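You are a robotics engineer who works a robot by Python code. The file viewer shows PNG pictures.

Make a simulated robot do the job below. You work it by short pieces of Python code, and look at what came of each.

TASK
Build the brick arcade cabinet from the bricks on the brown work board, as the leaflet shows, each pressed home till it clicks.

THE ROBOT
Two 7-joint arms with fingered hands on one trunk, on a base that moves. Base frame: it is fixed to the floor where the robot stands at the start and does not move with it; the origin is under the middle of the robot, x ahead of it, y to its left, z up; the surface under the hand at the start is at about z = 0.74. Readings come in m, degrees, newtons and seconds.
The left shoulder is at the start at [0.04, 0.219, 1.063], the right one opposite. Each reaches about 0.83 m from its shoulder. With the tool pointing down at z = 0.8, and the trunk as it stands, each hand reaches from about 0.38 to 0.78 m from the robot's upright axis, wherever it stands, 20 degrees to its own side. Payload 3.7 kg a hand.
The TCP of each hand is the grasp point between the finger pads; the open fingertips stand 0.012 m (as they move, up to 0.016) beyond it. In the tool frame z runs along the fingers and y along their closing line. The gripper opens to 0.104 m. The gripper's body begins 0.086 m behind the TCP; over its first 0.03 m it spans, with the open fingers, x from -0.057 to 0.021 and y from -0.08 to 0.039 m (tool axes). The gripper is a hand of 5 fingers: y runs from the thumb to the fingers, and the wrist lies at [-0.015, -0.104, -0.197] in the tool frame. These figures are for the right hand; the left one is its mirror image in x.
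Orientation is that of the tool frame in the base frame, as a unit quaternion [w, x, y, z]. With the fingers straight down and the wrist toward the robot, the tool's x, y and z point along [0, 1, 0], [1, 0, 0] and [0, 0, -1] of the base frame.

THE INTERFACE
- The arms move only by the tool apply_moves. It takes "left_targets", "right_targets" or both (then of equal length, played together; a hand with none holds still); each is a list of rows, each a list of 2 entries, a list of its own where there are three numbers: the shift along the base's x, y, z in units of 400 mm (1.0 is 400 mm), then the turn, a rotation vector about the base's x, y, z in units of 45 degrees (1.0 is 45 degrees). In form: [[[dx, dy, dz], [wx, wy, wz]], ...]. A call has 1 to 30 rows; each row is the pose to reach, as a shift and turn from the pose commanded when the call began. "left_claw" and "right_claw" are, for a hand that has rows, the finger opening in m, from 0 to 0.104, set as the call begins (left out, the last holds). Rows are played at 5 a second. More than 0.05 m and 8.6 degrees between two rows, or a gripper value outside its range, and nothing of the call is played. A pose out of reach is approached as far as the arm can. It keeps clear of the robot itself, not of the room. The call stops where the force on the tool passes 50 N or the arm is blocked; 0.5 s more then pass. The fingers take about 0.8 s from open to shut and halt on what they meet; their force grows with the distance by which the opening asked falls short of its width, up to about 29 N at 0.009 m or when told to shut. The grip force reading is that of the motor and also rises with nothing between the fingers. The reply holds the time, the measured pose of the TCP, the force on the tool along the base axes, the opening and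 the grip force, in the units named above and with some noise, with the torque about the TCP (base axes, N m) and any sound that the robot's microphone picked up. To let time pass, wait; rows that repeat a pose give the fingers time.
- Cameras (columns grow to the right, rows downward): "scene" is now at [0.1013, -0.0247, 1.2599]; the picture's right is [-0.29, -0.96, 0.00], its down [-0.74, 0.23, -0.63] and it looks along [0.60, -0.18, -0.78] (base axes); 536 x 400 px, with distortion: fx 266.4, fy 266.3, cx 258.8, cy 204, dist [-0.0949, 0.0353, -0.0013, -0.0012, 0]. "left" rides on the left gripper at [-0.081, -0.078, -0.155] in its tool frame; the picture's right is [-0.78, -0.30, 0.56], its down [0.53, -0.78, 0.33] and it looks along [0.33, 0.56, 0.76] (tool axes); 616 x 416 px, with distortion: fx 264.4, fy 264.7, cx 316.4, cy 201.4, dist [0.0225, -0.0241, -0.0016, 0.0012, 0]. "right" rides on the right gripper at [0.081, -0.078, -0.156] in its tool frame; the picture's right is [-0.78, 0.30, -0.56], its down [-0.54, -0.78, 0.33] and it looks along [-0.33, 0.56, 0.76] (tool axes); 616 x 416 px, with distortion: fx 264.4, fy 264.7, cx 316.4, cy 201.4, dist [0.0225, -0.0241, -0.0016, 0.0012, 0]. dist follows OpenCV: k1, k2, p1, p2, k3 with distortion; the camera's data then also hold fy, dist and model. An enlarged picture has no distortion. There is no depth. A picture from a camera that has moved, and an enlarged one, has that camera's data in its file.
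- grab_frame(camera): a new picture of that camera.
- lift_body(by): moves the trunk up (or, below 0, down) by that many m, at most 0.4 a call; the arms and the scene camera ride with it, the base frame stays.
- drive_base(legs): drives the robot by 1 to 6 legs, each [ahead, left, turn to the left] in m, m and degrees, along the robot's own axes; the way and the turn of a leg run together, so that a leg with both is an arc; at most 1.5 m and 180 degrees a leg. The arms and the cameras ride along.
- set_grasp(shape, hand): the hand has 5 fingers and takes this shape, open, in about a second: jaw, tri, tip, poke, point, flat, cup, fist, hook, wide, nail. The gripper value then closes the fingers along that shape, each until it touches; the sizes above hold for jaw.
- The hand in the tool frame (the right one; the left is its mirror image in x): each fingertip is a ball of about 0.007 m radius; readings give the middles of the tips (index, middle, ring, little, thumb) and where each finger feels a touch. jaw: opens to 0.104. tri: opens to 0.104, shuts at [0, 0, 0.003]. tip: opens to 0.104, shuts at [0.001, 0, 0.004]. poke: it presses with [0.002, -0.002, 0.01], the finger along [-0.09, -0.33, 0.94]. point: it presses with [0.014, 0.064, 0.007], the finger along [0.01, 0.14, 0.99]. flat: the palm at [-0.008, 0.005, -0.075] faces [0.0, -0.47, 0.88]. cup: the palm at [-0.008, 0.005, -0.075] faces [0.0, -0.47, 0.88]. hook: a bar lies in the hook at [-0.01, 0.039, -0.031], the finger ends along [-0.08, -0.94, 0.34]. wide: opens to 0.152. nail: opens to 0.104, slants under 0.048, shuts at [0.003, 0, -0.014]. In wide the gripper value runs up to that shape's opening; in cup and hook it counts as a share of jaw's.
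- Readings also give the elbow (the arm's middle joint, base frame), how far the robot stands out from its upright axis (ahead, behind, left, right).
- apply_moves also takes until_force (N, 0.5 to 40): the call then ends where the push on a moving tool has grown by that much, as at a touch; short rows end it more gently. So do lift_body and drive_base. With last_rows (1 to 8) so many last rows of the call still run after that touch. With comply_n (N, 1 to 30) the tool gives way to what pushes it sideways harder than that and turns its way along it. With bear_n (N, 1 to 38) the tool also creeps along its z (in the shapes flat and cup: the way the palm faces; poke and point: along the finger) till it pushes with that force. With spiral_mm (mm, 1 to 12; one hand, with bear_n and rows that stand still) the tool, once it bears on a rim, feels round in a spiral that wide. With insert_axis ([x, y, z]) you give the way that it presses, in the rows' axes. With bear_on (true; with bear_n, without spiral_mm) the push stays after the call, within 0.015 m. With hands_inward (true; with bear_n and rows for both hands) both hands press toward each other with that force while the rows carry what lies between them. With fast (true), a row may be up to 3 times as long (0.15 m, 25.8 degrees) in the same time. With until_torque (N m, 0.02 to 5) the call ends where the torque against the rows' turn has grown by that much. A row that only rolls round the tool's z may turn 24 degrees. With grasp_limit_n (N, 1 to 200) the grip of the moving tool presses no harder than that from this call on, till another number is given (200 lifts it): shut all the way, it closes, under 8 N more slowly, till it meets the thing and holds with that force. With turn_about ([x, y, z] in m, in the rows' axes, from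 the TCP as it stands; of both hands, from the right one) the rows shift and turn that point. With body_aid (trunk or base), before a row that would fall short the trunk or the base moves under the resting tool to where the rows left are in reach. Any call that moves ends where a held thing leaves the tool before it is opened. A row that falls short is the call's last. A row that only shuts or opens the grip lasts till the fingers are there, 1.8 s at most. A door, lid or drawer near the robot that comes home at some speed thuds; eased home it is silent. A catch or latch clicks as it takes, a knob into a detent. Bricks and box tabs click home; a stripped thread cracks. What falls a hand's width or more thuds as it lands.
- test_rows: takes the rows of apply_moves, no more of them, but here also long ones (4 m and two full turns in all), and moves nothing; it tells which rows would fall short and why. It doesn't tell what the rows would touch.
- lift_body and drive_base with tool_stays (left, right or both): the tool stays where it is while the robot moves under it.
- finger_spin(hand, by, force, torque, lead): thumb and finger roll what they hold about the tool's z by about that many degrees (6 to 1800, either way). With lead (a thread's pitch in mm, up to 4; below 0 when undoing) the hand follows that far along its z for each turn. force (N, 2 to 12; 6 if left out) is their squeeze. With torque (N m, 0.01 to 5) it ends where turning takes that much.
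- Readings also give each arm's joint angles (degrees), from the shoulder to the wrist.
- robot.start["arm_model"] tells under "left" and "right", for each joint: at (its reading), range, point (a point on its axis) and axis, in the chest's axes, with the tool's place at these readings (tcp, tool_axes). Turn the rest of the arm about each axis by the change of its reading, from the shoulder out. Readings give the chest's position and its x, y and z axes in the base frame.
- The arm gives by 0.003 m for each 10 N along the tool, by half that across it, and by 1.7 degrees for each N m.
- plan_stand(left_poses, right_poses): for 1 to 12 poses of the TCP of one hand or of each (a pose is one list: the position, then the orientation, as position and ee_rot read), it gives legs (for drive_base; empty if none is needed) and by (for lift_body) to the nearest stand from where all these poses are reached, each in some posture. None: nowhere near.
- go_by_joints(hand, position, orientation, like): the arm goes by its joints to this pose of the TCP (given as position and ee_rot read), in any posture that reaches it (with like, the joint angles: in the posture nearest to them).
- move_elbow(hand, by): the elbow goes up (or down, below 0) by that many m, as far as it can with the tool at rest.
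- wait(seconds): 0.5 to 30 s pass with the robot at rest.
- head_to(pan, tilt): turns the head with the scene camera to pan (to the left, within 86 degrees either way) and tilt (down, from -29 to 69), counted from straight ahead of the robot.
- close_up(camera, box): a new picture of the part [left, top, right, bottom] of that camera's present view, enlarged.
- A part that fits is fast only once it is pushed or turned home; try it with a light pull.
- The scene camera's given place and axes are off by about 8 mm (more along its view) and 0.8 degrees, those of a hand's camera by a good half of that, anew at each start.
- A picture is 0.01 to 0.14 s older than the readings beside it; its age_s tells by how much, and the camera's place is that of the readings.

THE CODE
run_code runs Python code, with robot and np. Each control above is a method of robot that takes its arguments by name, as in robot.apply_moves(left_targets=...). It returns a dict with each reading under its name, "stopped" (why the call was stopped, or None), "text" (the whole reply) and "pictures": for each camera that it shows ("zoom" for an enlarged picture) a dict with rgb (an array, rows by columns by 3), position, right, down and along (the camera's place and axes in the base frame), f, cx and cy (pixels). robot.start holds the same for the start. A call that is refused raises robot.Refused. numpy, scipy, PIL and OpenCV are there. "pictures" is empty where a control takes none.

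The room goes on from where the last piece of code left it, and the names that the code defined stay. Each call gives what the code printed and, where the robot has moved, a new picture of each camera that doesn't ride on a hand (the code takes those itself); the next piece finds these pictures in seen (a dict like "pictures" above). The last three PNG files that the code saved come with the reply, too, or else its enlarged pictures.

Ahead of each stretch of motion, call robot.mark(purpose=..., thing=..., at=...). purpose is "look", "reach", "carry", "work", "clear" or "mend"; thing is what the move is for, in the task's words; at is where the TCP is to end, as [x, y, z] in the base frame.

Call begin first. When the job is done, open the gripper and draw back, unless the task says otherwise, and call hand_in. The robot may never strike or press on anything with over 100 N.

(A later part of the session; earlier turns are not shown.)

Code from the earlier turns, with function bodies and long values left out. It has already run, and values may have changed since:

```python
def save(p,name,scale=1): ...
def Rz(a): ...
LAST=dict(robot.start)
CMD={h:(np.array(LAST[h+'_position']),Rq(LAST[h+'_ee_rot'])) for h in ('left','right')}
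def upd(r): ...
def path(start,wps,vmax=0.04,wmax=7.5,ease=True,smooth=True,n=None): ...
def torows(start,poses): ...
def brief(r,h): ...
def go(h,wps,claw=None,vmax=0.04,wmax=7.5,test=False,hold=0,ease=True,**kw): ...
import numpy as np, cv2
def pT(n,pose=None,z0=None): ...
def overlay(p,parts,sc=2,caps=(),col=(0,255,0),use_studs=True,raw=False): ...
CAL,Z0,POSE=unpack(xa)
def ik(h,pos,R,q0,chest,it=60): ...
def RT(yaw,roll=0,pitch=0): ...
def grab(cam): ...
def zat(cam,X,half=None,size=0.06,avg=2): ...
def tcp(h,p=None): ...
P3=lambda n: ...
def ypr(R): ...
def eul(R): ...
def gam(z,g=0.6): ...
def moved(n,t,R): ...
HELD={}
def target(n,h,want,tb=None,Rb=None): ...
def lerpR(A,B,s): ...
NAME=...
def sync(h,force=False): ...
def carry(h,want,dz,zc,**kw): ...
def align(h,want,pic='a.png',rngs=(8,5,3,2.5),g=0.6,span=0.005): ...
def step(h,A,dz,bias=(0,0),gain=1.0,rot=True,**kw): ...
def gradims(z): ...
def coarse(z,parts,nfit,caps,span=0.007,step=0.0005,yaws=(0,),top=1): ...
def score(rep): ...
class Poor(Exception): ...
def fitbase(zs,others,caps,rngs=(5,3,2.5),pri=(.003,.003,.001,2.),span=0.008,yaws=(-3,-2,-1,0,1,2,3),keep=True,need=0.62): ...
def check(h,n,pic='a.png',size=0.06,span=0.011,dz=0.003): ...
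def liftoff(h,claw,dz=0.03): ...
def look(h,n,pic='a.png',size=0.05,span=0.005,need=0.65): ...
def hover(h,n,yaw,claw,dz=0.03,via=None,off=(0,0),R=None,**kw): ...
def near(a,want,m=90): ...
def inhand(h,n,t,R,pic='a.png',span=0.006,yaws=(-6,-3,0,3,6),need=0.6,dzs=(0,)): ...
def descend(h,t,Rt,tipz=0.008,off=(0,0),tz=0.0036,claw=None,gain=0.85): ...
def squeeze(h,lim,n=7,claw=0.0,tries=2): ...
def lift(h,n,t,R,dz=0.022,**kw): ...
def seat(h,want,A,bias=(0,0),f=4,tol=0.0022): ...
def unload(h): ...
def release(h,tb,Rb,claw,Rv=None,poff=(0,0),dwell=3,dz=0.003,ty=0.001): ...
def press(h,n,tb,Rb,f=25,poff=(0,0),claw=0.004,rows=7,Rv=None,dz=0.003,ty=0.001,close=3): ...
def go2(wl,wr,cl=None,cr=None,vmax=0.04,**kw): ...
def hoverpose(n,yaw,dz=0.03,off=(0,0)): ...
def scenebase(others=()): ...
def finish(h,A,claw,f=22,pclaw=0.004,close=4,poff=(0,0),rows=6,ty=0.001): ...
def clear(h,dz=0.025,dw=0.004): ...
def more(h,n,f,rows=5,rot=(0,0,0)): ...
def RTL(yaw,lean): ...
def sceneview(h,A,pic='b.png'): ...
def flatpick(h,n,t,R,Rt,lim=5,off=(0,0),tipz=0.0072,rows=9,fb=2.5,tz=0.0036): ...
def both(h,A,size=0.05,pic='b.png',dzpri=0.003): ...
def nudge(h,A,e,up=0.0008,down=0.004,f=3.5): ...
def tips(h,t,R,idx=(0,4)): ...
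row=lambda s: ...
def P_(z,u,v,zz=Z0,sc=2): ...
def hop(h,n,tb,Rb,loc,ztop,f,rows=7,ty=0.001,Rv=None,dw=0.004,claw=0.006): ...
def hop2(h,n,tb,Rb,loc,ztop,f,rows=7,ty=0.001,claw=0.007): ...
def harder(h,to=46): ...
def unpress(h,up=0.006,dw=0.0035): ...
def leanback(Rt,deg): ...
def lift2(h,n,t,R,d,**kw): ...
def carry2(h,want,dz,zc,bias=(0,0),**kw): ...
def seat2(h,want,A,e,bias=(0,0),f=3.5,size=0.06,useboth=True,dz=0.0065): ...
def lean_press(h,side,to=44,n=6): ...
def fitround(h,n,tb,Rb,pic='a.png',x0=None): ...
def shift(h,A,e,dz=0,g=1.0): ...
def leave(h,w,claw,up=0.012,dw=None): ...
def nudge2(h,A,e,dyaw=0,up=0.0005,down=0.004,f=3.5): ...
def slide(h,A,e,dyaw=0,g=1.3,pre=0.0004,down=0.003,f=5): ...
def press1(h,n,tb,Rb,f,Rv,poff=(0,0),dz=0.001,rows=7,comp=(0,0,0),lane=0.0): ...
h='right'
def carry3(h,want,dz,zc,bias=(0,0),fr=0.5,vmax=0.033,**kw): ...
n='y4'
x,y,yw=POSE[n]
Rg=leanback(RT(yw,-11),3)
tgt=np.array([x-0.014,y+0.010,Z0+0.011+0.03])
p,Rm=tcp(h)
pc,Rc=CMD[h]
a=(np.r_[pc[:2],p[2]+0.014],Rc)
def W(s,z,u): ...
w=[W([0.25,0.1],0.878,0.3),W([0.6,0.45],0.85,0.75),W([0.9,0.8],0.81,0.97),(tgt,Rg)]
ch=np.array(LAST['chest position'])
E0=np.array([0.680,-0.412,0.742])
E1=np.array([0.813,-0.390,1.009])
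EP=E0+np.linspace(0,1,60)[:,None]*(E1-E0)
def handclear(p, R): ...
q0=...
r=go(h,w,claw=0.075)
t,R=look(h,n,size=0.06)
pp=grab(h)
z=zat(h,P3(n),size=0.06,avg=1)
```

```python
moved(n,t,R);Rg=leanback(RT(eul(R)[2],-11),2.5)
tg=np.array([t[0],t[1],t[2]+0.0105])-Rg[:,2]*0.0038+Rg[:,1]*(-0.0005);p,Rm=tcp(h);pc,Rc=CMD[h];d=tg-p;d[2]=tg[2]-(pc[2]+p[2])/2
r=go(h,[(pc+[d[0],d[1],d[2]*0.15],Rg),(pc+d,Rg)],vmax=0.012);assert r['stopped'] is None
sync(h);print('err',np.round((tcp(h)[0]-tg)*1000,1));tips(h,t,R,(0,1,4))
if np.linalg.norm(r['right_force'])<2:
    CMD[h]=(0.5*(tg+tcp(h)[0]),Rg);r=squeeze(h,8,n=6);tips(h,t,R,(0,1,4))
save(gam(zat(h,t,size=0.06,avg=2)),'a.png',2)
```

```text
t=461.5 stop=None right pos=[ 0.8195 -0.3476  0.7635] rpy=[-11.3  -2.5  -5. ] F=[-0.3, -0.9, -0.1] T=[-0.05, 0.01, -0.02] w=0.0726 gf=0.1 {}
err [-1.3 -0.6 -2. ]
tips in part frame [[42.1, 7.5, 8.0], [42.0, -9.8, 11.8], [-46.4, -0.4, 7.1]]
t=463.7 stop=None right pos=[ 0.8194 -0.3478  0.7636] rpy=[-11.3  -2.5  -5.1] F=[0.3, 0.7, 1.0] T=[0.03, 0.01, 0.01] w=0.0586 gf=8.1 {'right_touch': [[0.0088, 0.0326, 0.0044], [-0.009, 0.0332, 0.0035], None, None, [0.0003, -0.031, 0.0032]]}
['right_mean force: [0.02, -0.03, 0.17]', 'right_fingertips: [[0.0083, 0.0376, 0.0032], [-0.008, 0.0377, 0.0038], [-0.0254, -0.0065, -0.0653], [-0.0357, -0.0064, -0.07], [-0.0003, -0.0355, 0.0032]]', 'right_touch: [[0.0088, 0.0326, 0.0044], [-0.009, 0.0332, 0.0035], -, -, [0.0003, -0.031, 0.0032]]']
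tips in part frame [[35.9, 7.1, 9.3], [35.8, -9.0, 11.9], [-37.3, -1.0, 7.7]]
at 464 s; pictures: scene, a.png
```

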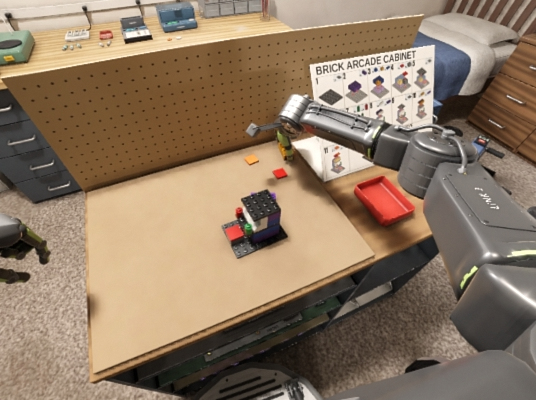

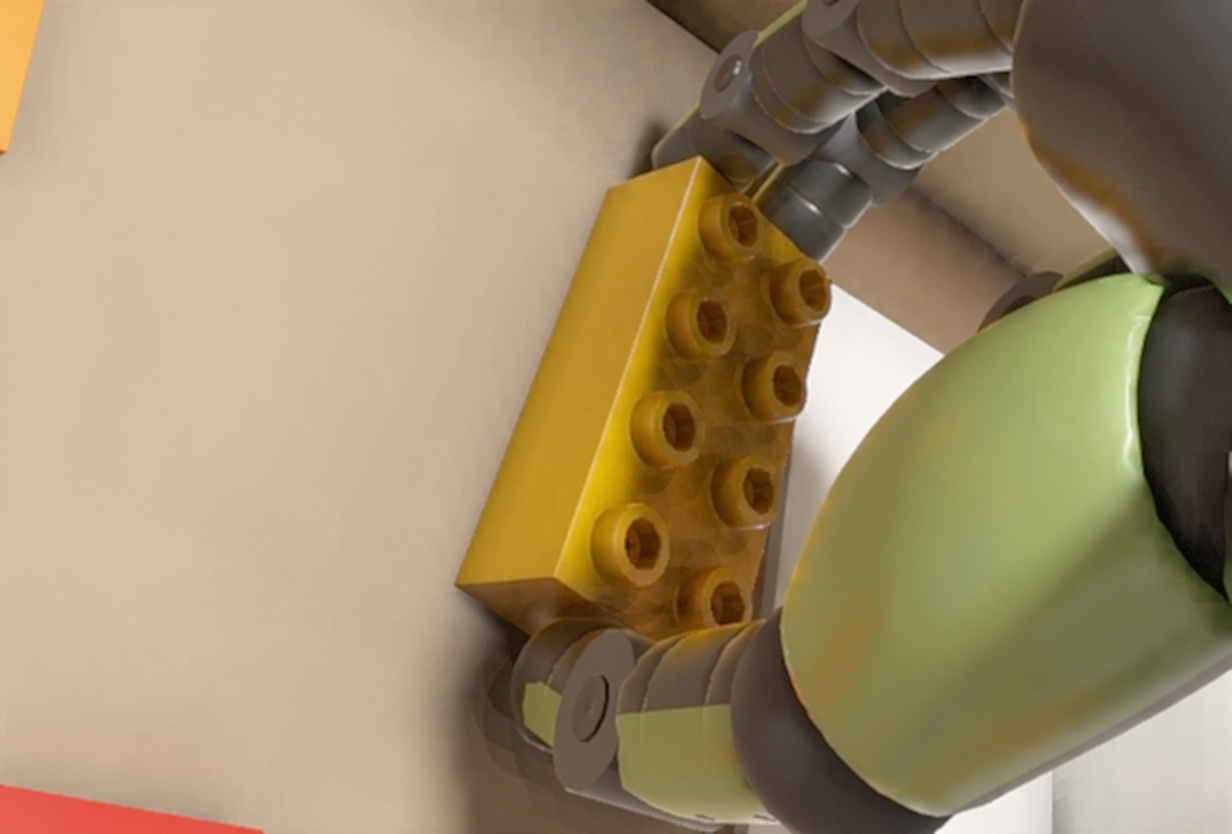

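```python
t,R=lift2(h,n,t,R,[-0.018,0.016,0.028])
zs,st=scenebase();save(overlay(zs,st,2),'b.png')
```

```text
t=465.2 stop=None right pos=[ 0.8006 -0.3341  0.7932] rpy=[-11.3  -2.6  -5.1] F=[0.4, 0.2, 0.2] T=[0.02, 0.02, 0.04] w=0.0586 gf=8.4 {'right_touch': [[0.0089, 0.0335, 0.0037], [-0.0107, 0.0334, 0.0045], None, None, [0.0003, -0.0307, 0.0034]]}
['right_fingertips: [[0.0083, 0.0376, 0.0032], [-0.008, 0.0377, 0.0038], [-0.0255, -0.0041, -0.0661], [-0.0371, -0.0061, -0.0696], [-0.0003, -0.0355, 0.0032]]', 'right_touch: [[0.0089, 0.0335, 0.0037], [-0.0107, 0.0334, 0.0045], -, -, [0.0003, -0.0307, 0.0034]]']
score 0.9
in hand y4 [ 2.7 -0.2 12.3] [10.42  2.56  0.45]
base offset [-0.16  2.07  0.09  0.2 ] score 0.9
base now [  0.5743  -0.1757 -81.07  ]
at 465 s; pictures: scene, a.png, b.png
```

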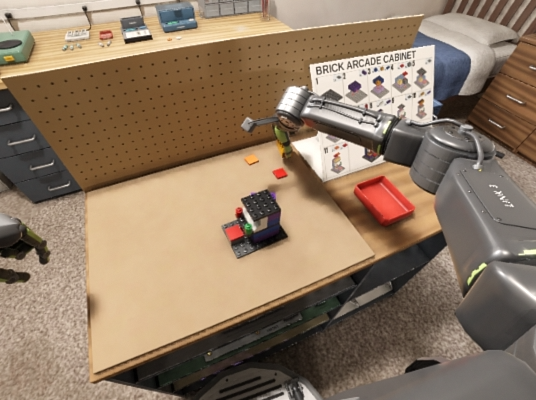

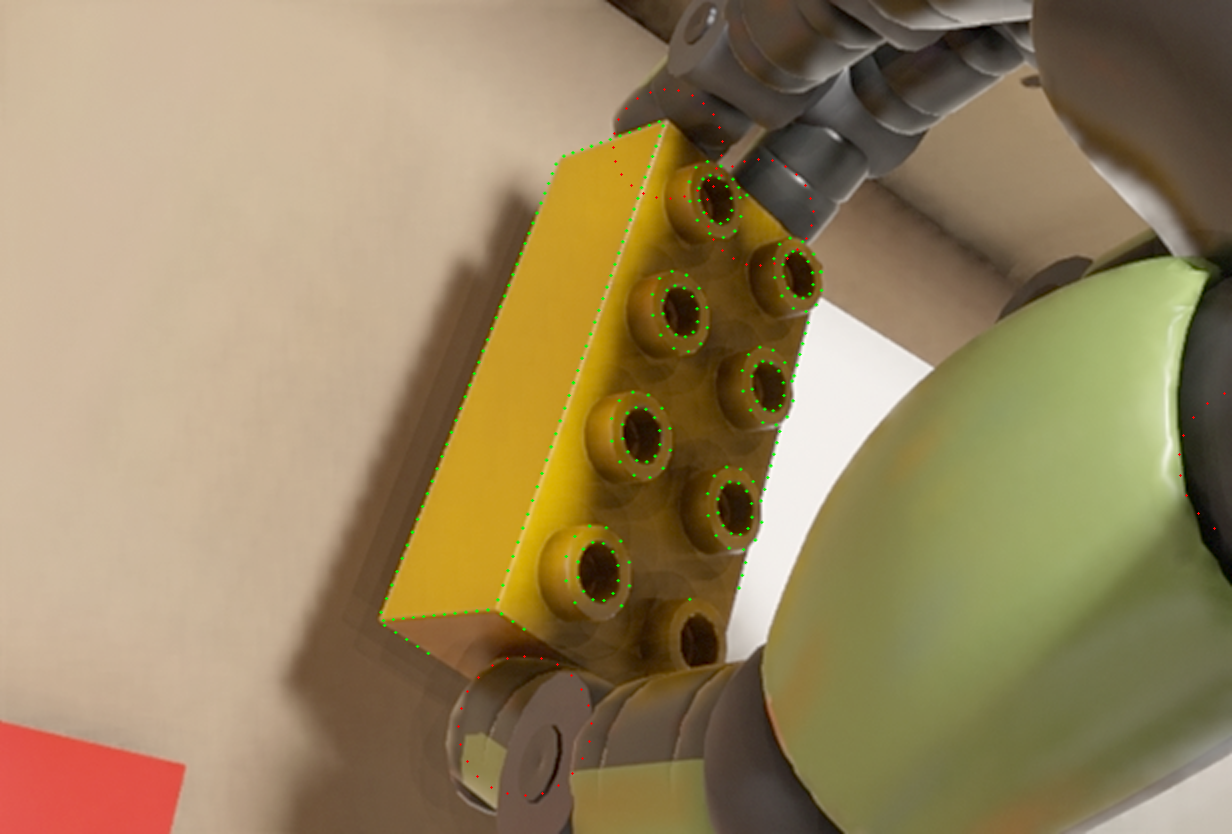

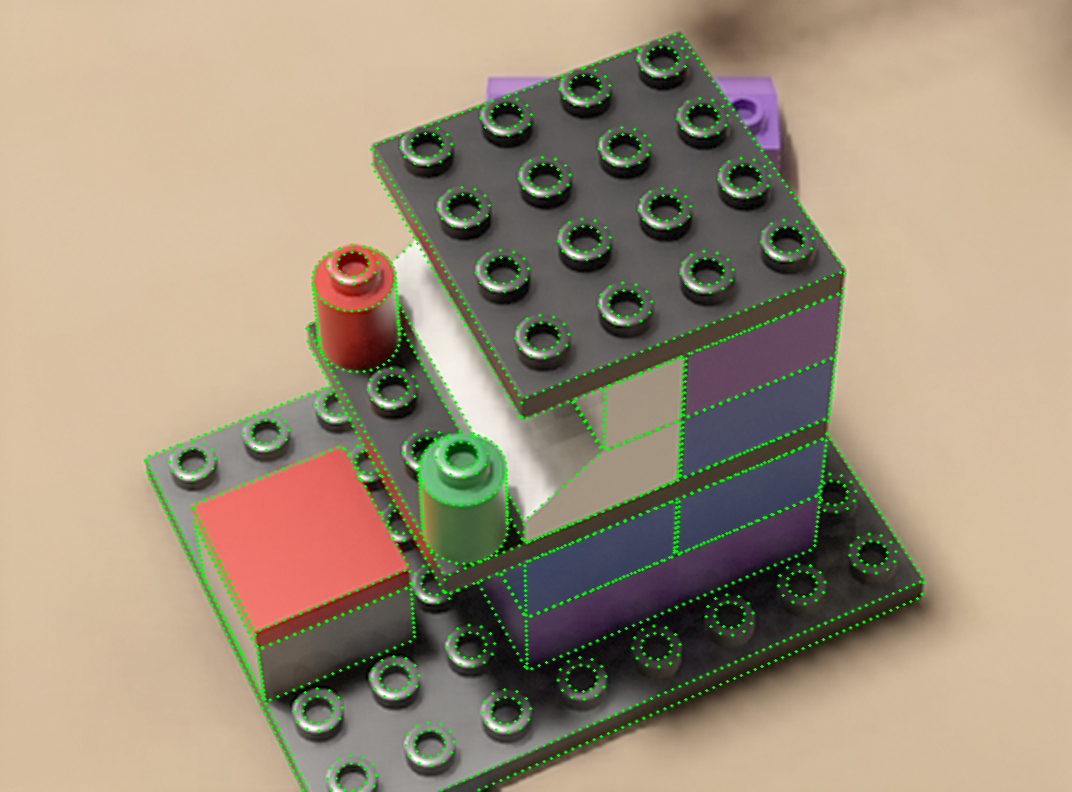

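```python
carry3(h,9,0.013,0.881)
A=align(h,9);e=both(h,A,size=0.07)
```

```text
hand yaw [-10.41  -2.6    8.95]
t=467.9 stop=None right pos=[ 0.573  -0.1752  0.8712] rpy=[-10.9  -2.5   8.9] F=[-0.2, 0.4, 0.1] T=[0.01, -0.03, -0.01] w=0.0586 gf=8.1 {'right_touch': [[0.0095, 0.0334, 0.004], [-0.0094, 0.0324, 0.0038], None, None, [-0.0001, -0.031, 0.0035]]}
err [-0.2 -0.9 -1.5]
fit: [(0, 293, 0.53, 0.92)]
in hand y4 [ 2.7 -0.  12.4] [11.19  2.49  0.56]
base offset [ 0.7  -0.06  0.81  0.02] score 0.88
base now [  0.575   -0.1758 -81.05  ]
part off seat (plate axes, mm) [ 0.66 -0.86 10.58] turn [0.4  0.15 0.  ] sd [0.58 0.47 0.65] [0.44 0.52 0.39]
base offset [-0.62 -0.12  0.11 -0.04] score 0.89
both: off seat [ 0.72 -0.78 10.49] turn [0.04 0.43 0.07] sd [0.25 0.28 0.29] score 0.92
at 468 s; pictures: scene, a.png, b.png
```

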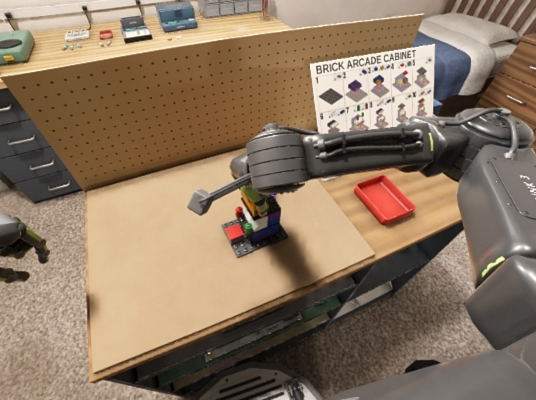

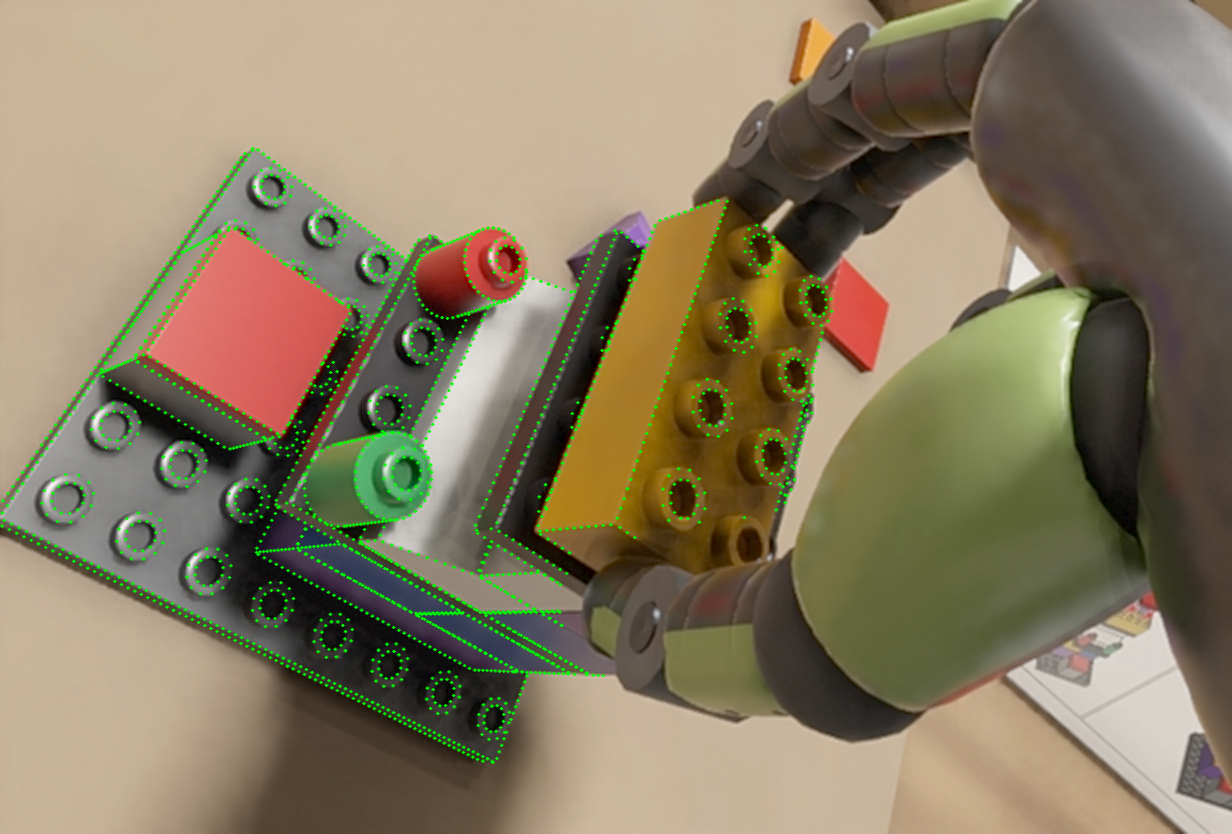

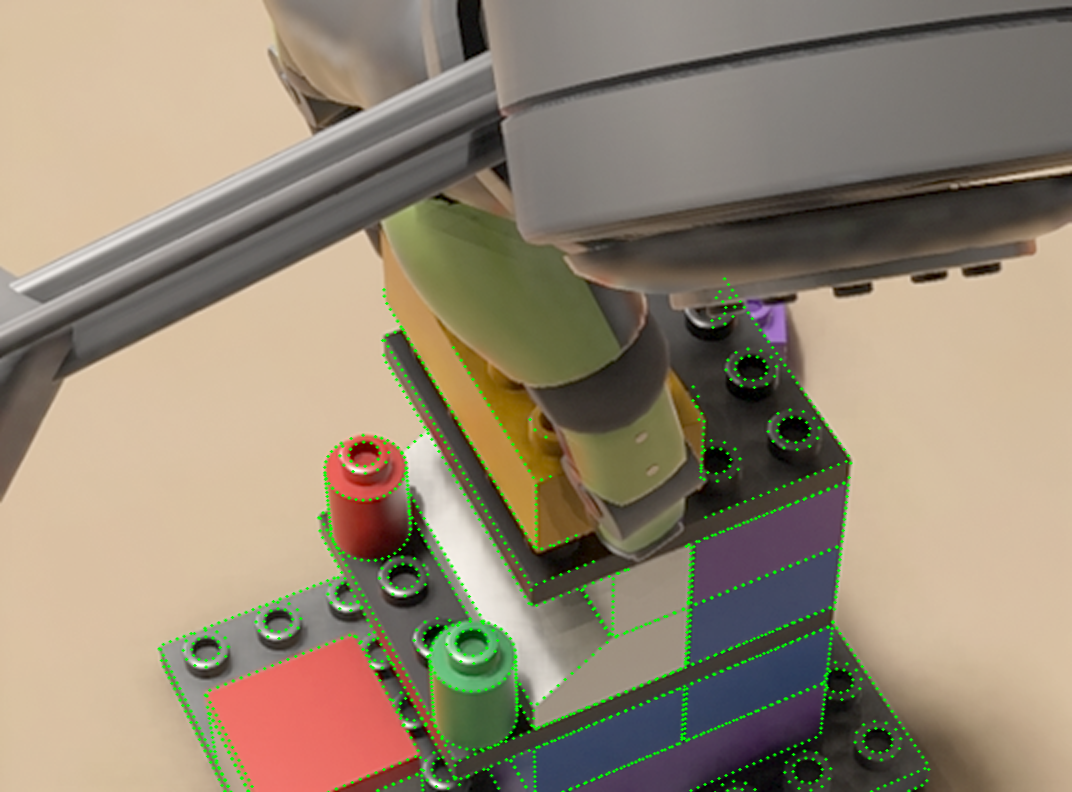

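```python
def lower(h,want,A,e,f=3.5,size=0.07,g=1.0,bias=(0,0),dyaw=0):
    n=HELD[h][0];robot.mark(purpose='work',thing=NAME[n],at=[float(a) for a in A['pt']])
    pc,Rc=CMD[h];d=-A['Rb']@np.r_[e[:2]-np.array(bias),0]*g;d0=max(e[2]-0.0068,0);dn=e[2]-d0-0.0005;m=max(2,int(np.ceil(dn/0.0014)));Rn=Rz(dyaw)@Rc
    poses=[(pc+d-[0,0,d0],Rn)]+[(pc+d-[0,0,d0+dn*(i+1)/m],Rn) for i in range(m)]
    r=upd(robot.apply_moves(**{h+'_targets':torows(CMD[h],poses)},until_force=f));brief(r,h)
    if r['stopped']: sync(h,True);CMD[h]=(CMD[h][0]-[0,0,0.0005*max(0,r[h+'_force'][2])],CMD[h][1])
    else: CMD[h]=poses[-1]
    A=align(h,want);e=both(h,A,size=size);return A,e
A,e=lower(h,9,A,e,g=0.8)
```

```text
t=469.9 stop=stopped in row 6 (right hand): the force on the tool changed by as much as was asked; the commanded pose now lies on the row's line, as far along as the tool got right pos=[ 0.5738 -0.1735  0.864 ] rpy=[-10.8  -2.4   8.8] F=[-0.9, -0.7, 1.6] T=[0.03, 0.06, -0.02] w=0.0595 gf=8.6 {'right_touch': [[0.0088, 0.0323, 0.0035], [-0.0087, 0.032, 0.0039], None, None, [-0.0005, -0.0312, 0.0043]]}
fit: [(0, 299, 0.46, 0.9)]
in hand y4 [ 2.5 -0.5 12.4] [11.18  1.9   0.95]
base offset [-0.79 -0.16 -0.08  0.32] score 0.88
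base now [  0.5742  -0.1759 -80.73  ]
part off seat (plate axes, mm) [-0.2  -0.21  3.84] turn [ 0.44 -0.34  0.08] sd [0.52 0.43 0.6 ] [0.44 0.5  0.37]
base offset [-0.16  0.12  0.36  0.06] score 0.91
both: off seat [ 0.01 -0.08  3.66] turn [0.44 0.26 0.16] sd [0.25 0.28 0.29] score 0.92
at 470 s; pictures: scene, a.png, b.png
```

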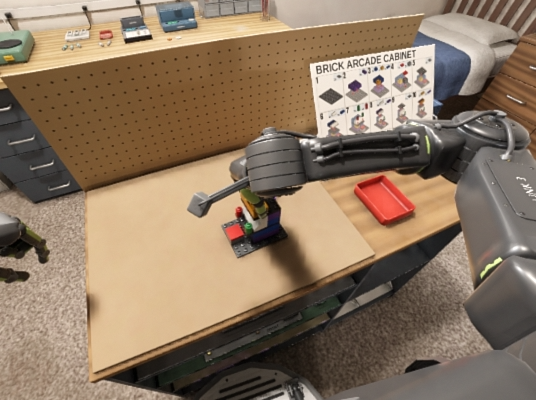

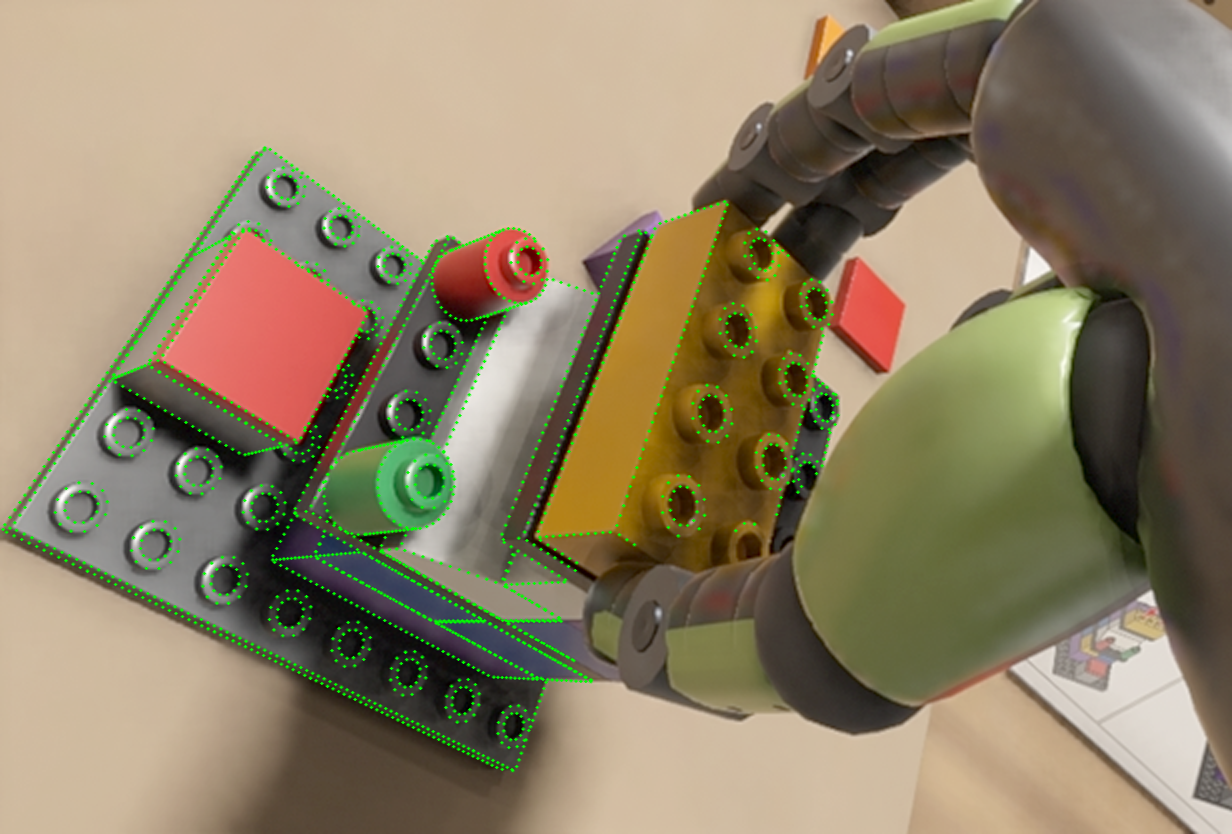

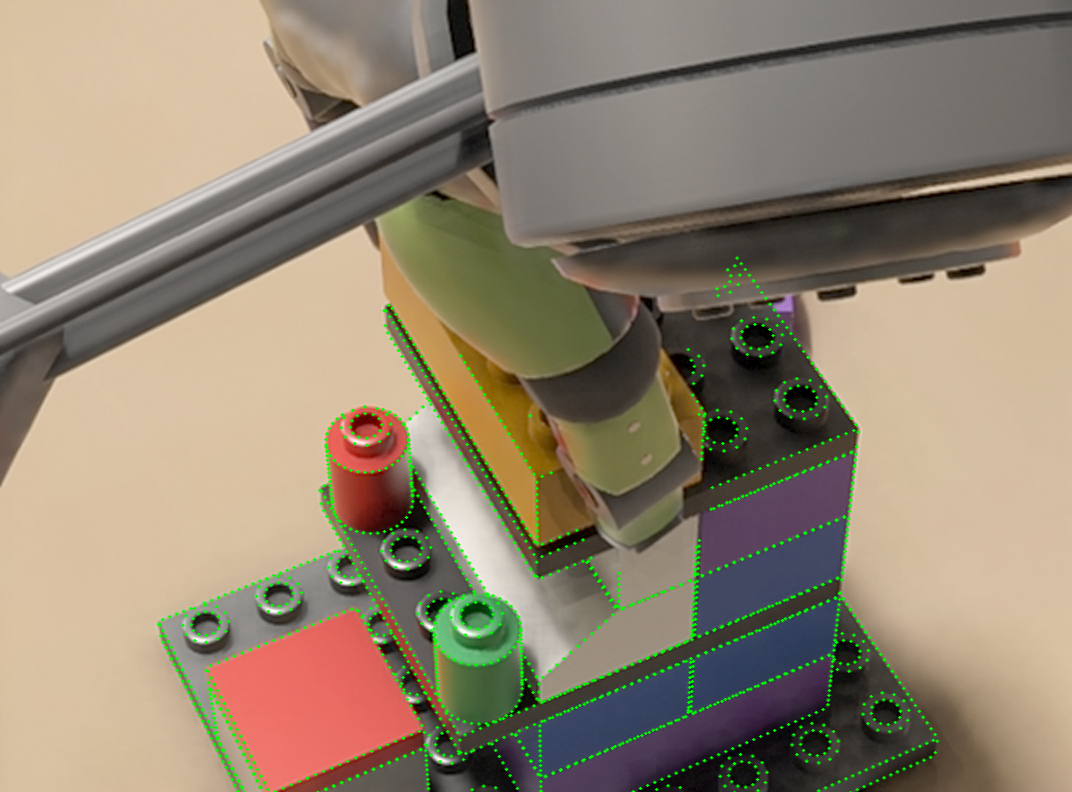

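```python
ok=finish(h,A,0.071,f=35,pclaw=0.004,close=5,rows=8,poff=(0.0015,0))
tb,Rb=pT('base');tips(h,tb+Rb@np.array([0,0,0.1152]),Rb,(0,1,4))
```

```text
t=472.8 stop=None right pos=[ 0.5736 -0.1763  0.8865] rpy=[ 0.1 -0.2  9.1] F=[0.0, 0.6, -0.5] T=[0.02, 0.01, -0.01] w=0.0728 gf=0.0 {}
base offset [-1.51 -3.    0.61  0.19] score 0.88
base now [  0.5727  -0.1789 -80.54  ]
base offset [0.09 0.   0.32 0.02] score 0.9
base now [  0.5728  -0.1789 -80.52  ]
y4 off seat mm [ 0.13 -0.28  3.74] turn [ 0.08 -0.5  -0.15] score 0.95 sd z 0.61
t=474.4 stop=None right pos=[ 0.5716 -0.1772  0.8891] rpy=[-0.1 -0.2  9.1] F=[0.6, -0.8, 0.1] T=[0.01, 0.0, 0.05] w=0.03 gf=0.0 {}
t=476.5 stop=None right pos=[ 0.5728 -0.175   0.8744] rpy=[ 0.4 -1.7  9.1] F=[-4.3, -3.0, 35.0] T=[-0.02, 0.11, 0.04] w=0.0071 gf=9.0 {'right_touch': [None, [-0.0087, 0.0031, 0.0058], None, None, [0.0013, -0.0069, 0.0088]], 'heard': 'click'}
['right_mean force: [-2.11, -0.86, 20.88]', 'right_fingertips: [[0.0071, 0.0018, 0.0022], [-0.0105, 0.0034, 0.0001], [-0.0252, -0.006, -0.0656], [-0.0355, -0.0066, -0.0695], [0.0004, -0.0067, 0.0011]]', 'right_touch: [-, [-0.0087, 0.0031, 0.0058], -, -, [0.0013, -0.0069, 0.0088]]', 'heard: click']
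HEARD: click
base offset [ 2.86  2.65  0.52 -0.95] score 0.89
base now [  0.5756  -0.1763 -81.47  ]
base offset [-0.01 -0.01  0.52 -0.01] score 0.91
base now [  0.5756  -0.1763 -81.48  ]
y4 off seat mm [-0.04 -0.09  0.11] turn [-0.36 -0.79 -0.22] score 0.89 sd z 0.76
DONE
tips in part frame [[-7.9, -0.6, 5.9], [9.7, 1.1, 7.9], [-1.0, -9.1, 6.7]]
at 476 s; pictures: scene, b.png, a.png
```

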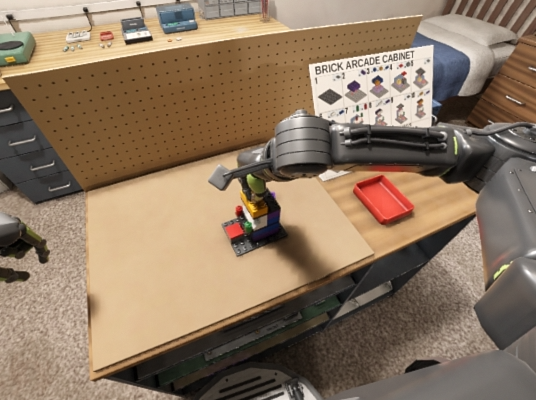

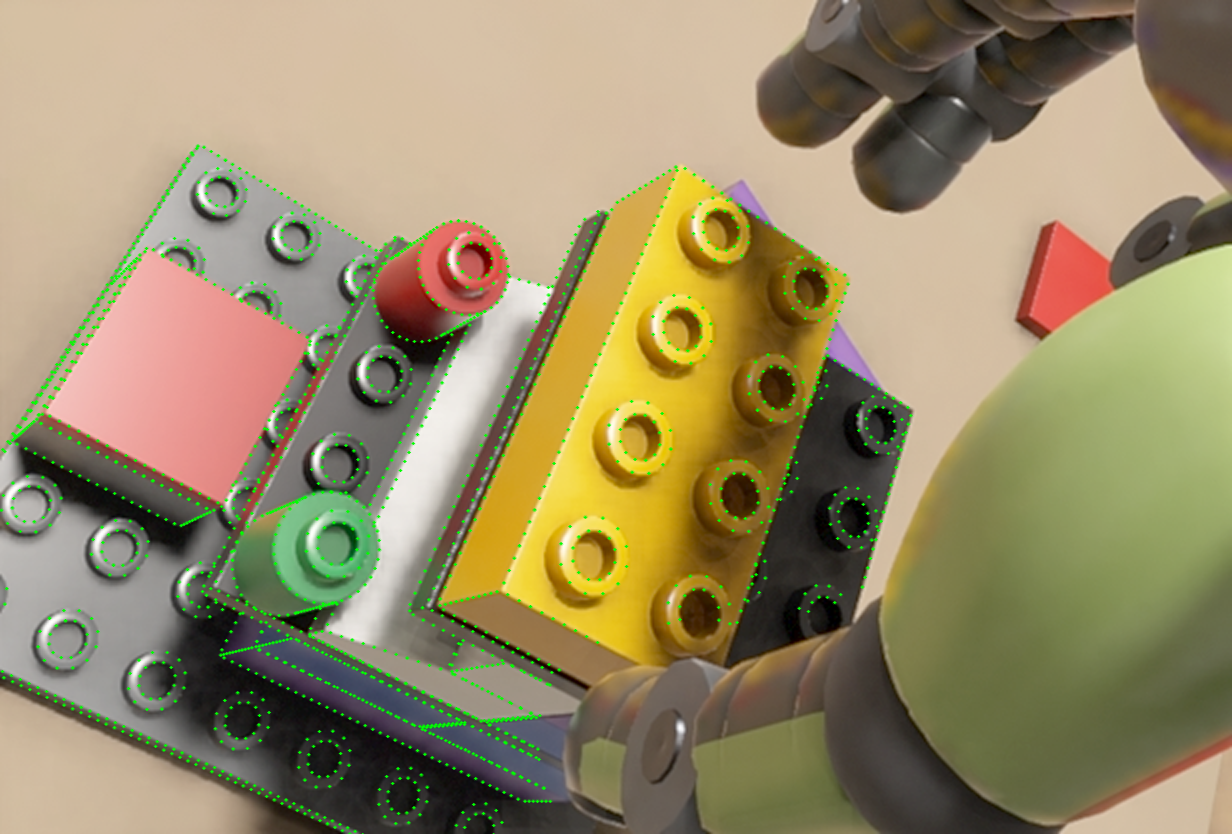

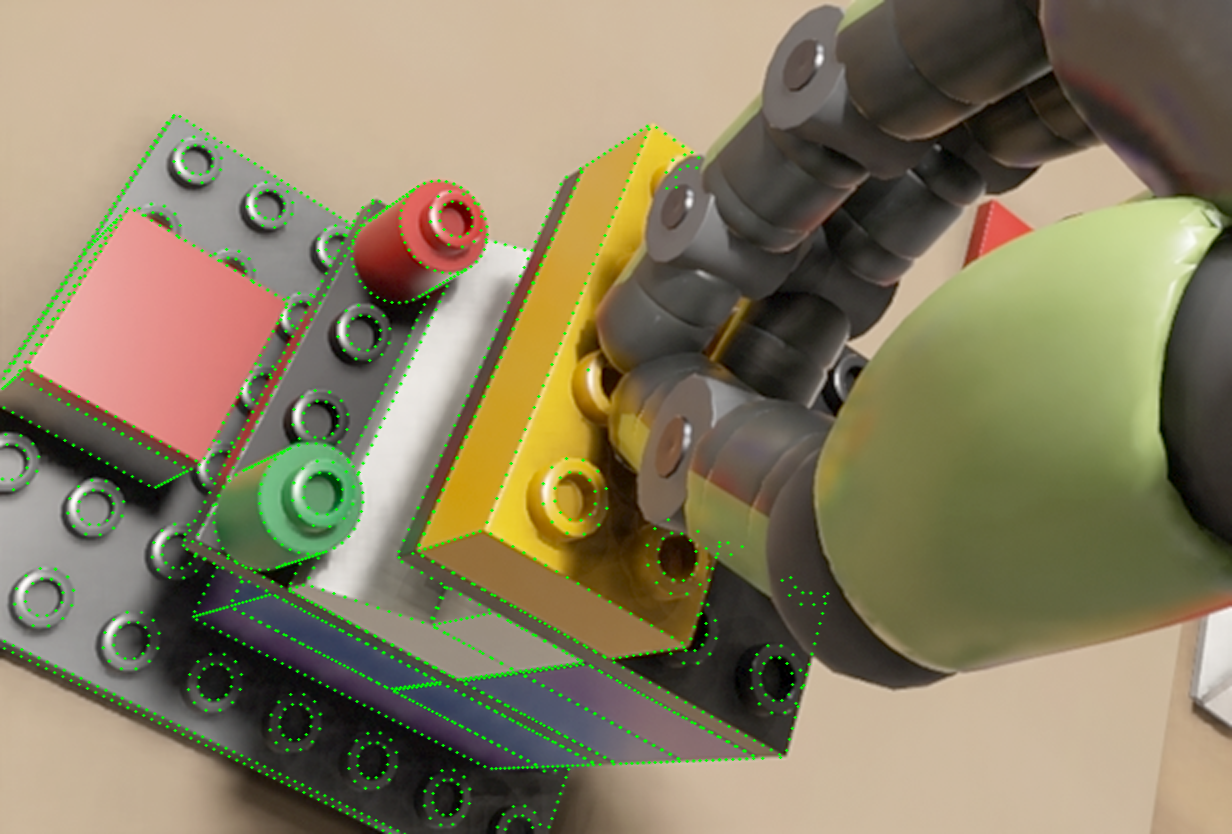

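```python
n='ps';x,y,yw=POSE[n]
leave('right',None,None,up=0.021,dw=0.004)
robot.mark(purpose='reach',thing=NAME[n],at=[float(x),float(y),float(Z0+0.012)])
r=upd(robot.set_grasp(shape='tip',hand='right'));brief(r,h);sync(h,True)
Rg=RT(yw);tgt=np.array([x,y,Z0+0.011+0.03])+Rg[:,0]*0.002
pc,Rc=CMD[h]
def W(s,z,u): q=pc+(tgt-pc)*s;q[2]=z;return (q,lerpR(Rc,Rg,u))
w=[W(0.45,0.896,0.45),W(0.88,0.887,0.85),W(1.0,0.86,1.0),(tgt,Rg)]
r=go(h,w,claw=0.076,vmax=0.03);assert r['stopped'] is None
sync(h);print(np.round((tcp(h)[0]-tgt)*1000,1),r['right_fingertips'])
t,R=look(h,n,size=0.06);tips(h,t,R)
```

```text
t=477.9 stop=None right pos=[ 0.5706 -0.1749  0.8931] rpy=[-0.  -0.3  9.1] F=[-0.2, -0.5, 0.6] T=[0.02, 0.0, 0.02] w=0.0111 gf=0.2 {}
t=478.9 stop=None right pos=[ 0.5706 -0.175   0.8931] rpy=[-0.  -0.3  9.1] F=[0.9, 0.3, -1.2] T=[0.01, 0.02, 0.0] w=0.0935 gf=0.0 {}
t=481.9 stop=None right pos=[ 0.6661 -0.2251  0.7896] rpy=[ 0.3 -0.2 72.8] F=[1.3, -0.2, 0.1] T=[0.0, 0.01, 0.01] w=0.0768 gf=0.0 {}
[ 3.2  0.8 -2.9] [[0.0001, 0.0452, 0.0043], [-0.0085, -0.0046, -0.0478], [-0.025, -0.0071, -0.0551], [-0.0361, -0.0081, -0.0611], [0.0006, -0.0455, 0.0027]]
ps seen off [ 0.54  0.11 -0.17  0.2 ] score 0.91
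tips in part frame [[46.7, -0.2, 34.0], [-44.0, 0.4, 35.5]]
at 482 s; pictures: scene, a.png
```

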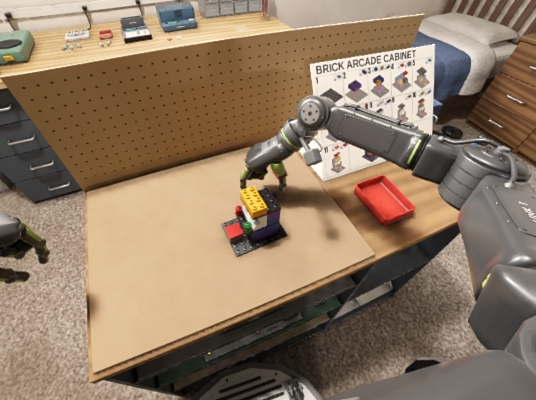

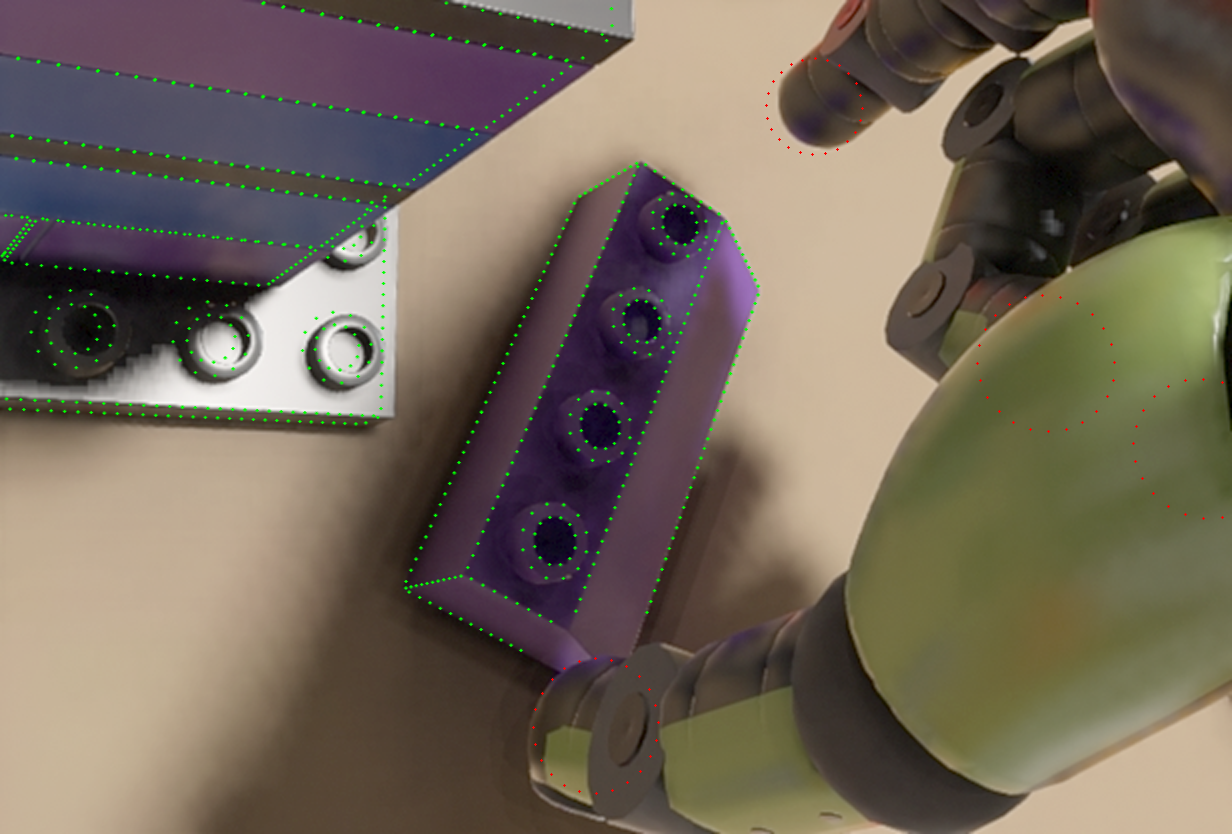

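```python
moved(n,t,R);Rg=leanback(RT(eul(R)[2]),0.8)
r=descend(h,t,Rg,tipz=0.0105,off=(0.0018,0),tz=0.0035);tips(h,t,R)
if np.linalg.norm(r['right_force'])<2:
    r=squeeze(h,8,n=6);tips(h,t,R)
    if r['right_gripper_force']>5 and r['right_grip_width']>0.055:
        t,R=lift2(h,n,t,R,[0.002,0,0.028])
        zs,st=scenebase();save(overlay(zs,st,2),'b.png')
```

```text
t=483.1 stop=None right pos=[ 0.6628 -0.2261  0.7664] rpy=[ 0.3 -0.5 72.9] F=[-0.1, -0.3, 0.0] T=[0.01, -0.04, 0.0] w=0.0768 gf=0.1 {}
err [-1.3  0.2  2.1]
tips in part frame [[45.0, 3.2, 12.3], [-45.7, 3.6, 13.0]]
t=485.3 stop=None right pos=[ 0.6624 -0.2263  0.7665] rpy=[ 0.3 -0.5 72.9] F=[-0.4, -0.4, 0.5] T=[-0.01, 0.0, -0.01] w=0.0578 gf=7.9 {'right_touch': [[-0.0004, 0.0301, 0.004], None, None, None, [0.0002, -0.0334, 0.0038]]}
['right_mean force: [-0.04, 0.1, -0.03]', 'right_fingertips: [[-0.0004, 0.0355, 0.0037], [-0.0088, -0.0033, -0.0584], [-0.0246, -0.006, -0.064], [-0.0371, -0.0057, -0.0695], [0.0003, -0.0393, 0.0033]]', 'right_touch: [[-0.0004, 0.0301, 0.004], -, -, -, [0.0002, -0.0334, 0.0038]]']
tips in part frame [[34.9, 3.0, 12.8], [-39.9, 3.7, 12.5]]
t=486.6 stop=None right pos=[ 0.664  -0.2242  0.7944] rpy=[ 0.2 -0.7 72.9] F=[-0.5, 0.1, -0.8] T=[-0.01, 0.01, 0.01] w=0.0578 gf=7.6 {'right_touch': [[0.0002, 0.0301, 0.0037], None, None, None, [0.0, -0.0333, 0.0033]]}
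['right_fingertips: [[-0.0004, 0.0355, 0.0037], [-0.0086, -0.0023, -0.0589], [-0.0246, -0.0045, -0.065], [-0.0371, -0.0057, -0.0695], [0.0003, -0.0393, 0.0033]]', 'right_touch: [[0.0002, 0.0301, 0.0037], -, -, -, [0.0, -0.0333, 0.0033]]']
score 0.95
in hand ps [-2.1 -2.1 15.2] [-0.04  1.    0.3 ]
base offset [ 1.94  0.35  0.14 -0.31] score 0.91
base now [  0.5776  -0.1759 -81.79  ]
at 487 s; pictures: scene, a.png, b.png
```

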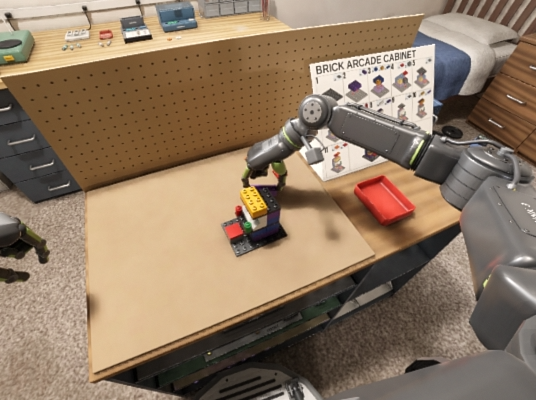

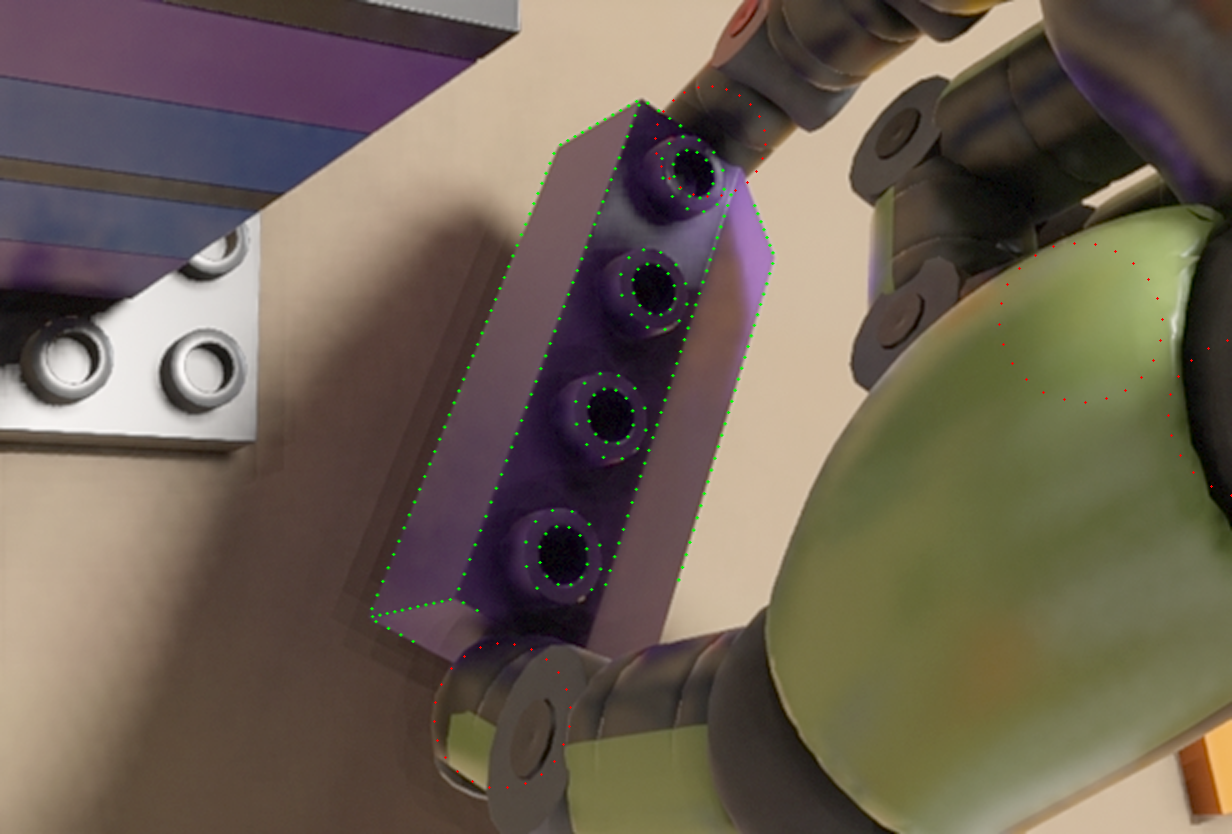

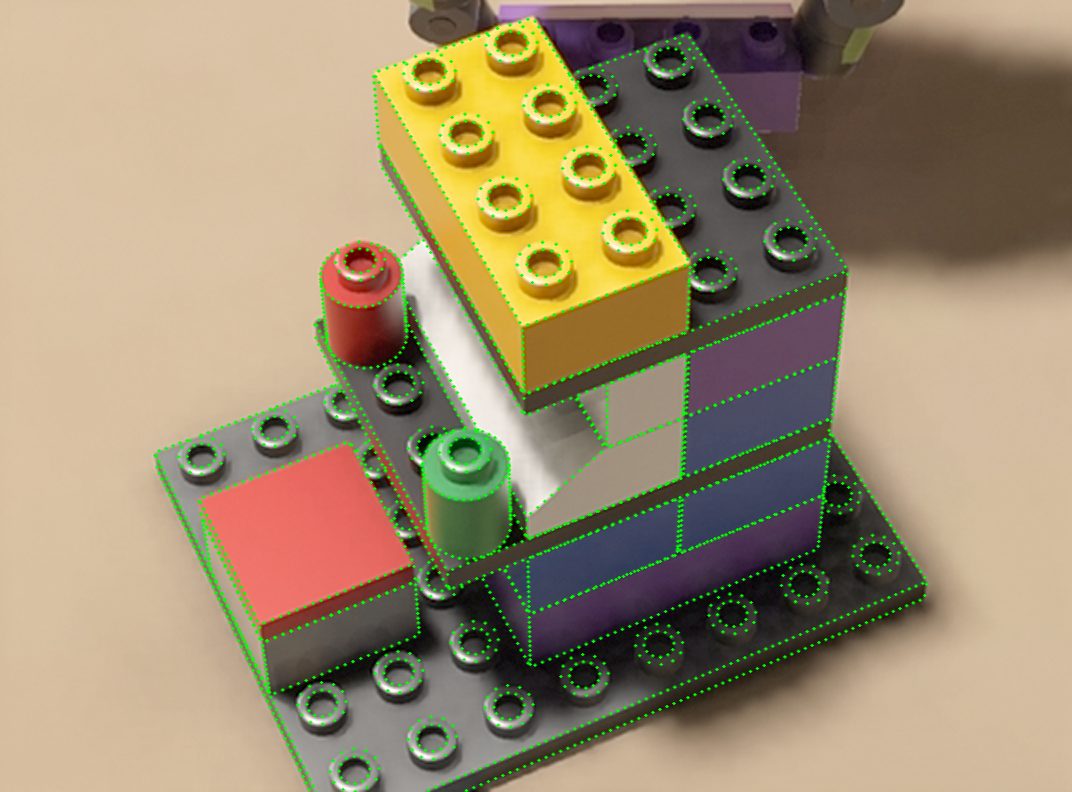

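```python
tp,Rp,pt,Rt=target(n,h,8);tb,Rb=pT('base');hov=pt+[0,0,0.013]+Rb@np.array([0.006,0,0]);print(ypr(Rt),hov)
pc,Rc=CMD[h];robot.mark(purpose='carry',thing=NAME[n],at=[float(a) for a in pt])
w=[(np.array([0.662,-0.228,0.845]),lerpR(Rc,Rt,0.15)),(np.array([0.651,-0.231,0.882]),lerpR(Rc,Rt,0.42)),(np.array([0.613,-0.223,0.884]),lerpR(Rc,Rt,0.9)),(hov+[0.006,-0.001,0.003],Rt),(hov,Rt)]
r=go(h,w,vmax=0.028);assert r['stopped'] is None
sync(h);print('err',np.round((tcp(h)[0]-hov)*1000,1))
A=align(h,8);e=both(h,A,size=0.07)
```

```text
[ 0.05 -0.99  7.9 ] [ 0.58454884 -0.21126927  0.87561286]
t=489.3 stop=None right pos=[ 0.5837 -0.2119  0.8782] rpy=[ 0.2 -1.1  7.9] F=[-1.3, -0.6, 0.3] T=[-0.02, 0.03, -0.02] w=0.0578 gf=8.3 {'right_touch': [[0.0003, 0.0297, 0.0041], None, None, None, [0.0, -0.0328, 0.003]]}
err [-0.5 -2.   1.7]
fit: [(0, 275, 0.27, 0.95)]
in hand ps [-1.9 -2.2 15.2] [-0.16  1.11  0.12]
base offset [-0.22 -0.02  0.09  0.04] score 0.88
base now [  0.5774  -0.176  -81.75  ]
part off seat (plate axes, mm) [ 7.76 -0.72 14.67] turn [-0.06  0.1  -0.16] sd [0.49 0.31 0.7 ] [0.31 0.5  0.29]
base offset [ 0.23 -0.1   0.12 -0.05] score 0.93
both: off seat [ 7.8  -0.66 14.63] turn [-0.03 -0.11 -0.14] sd [0.26 0.37 0.47] score 0.96
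at 489 s; pictures: scene, a.png, b.png
```

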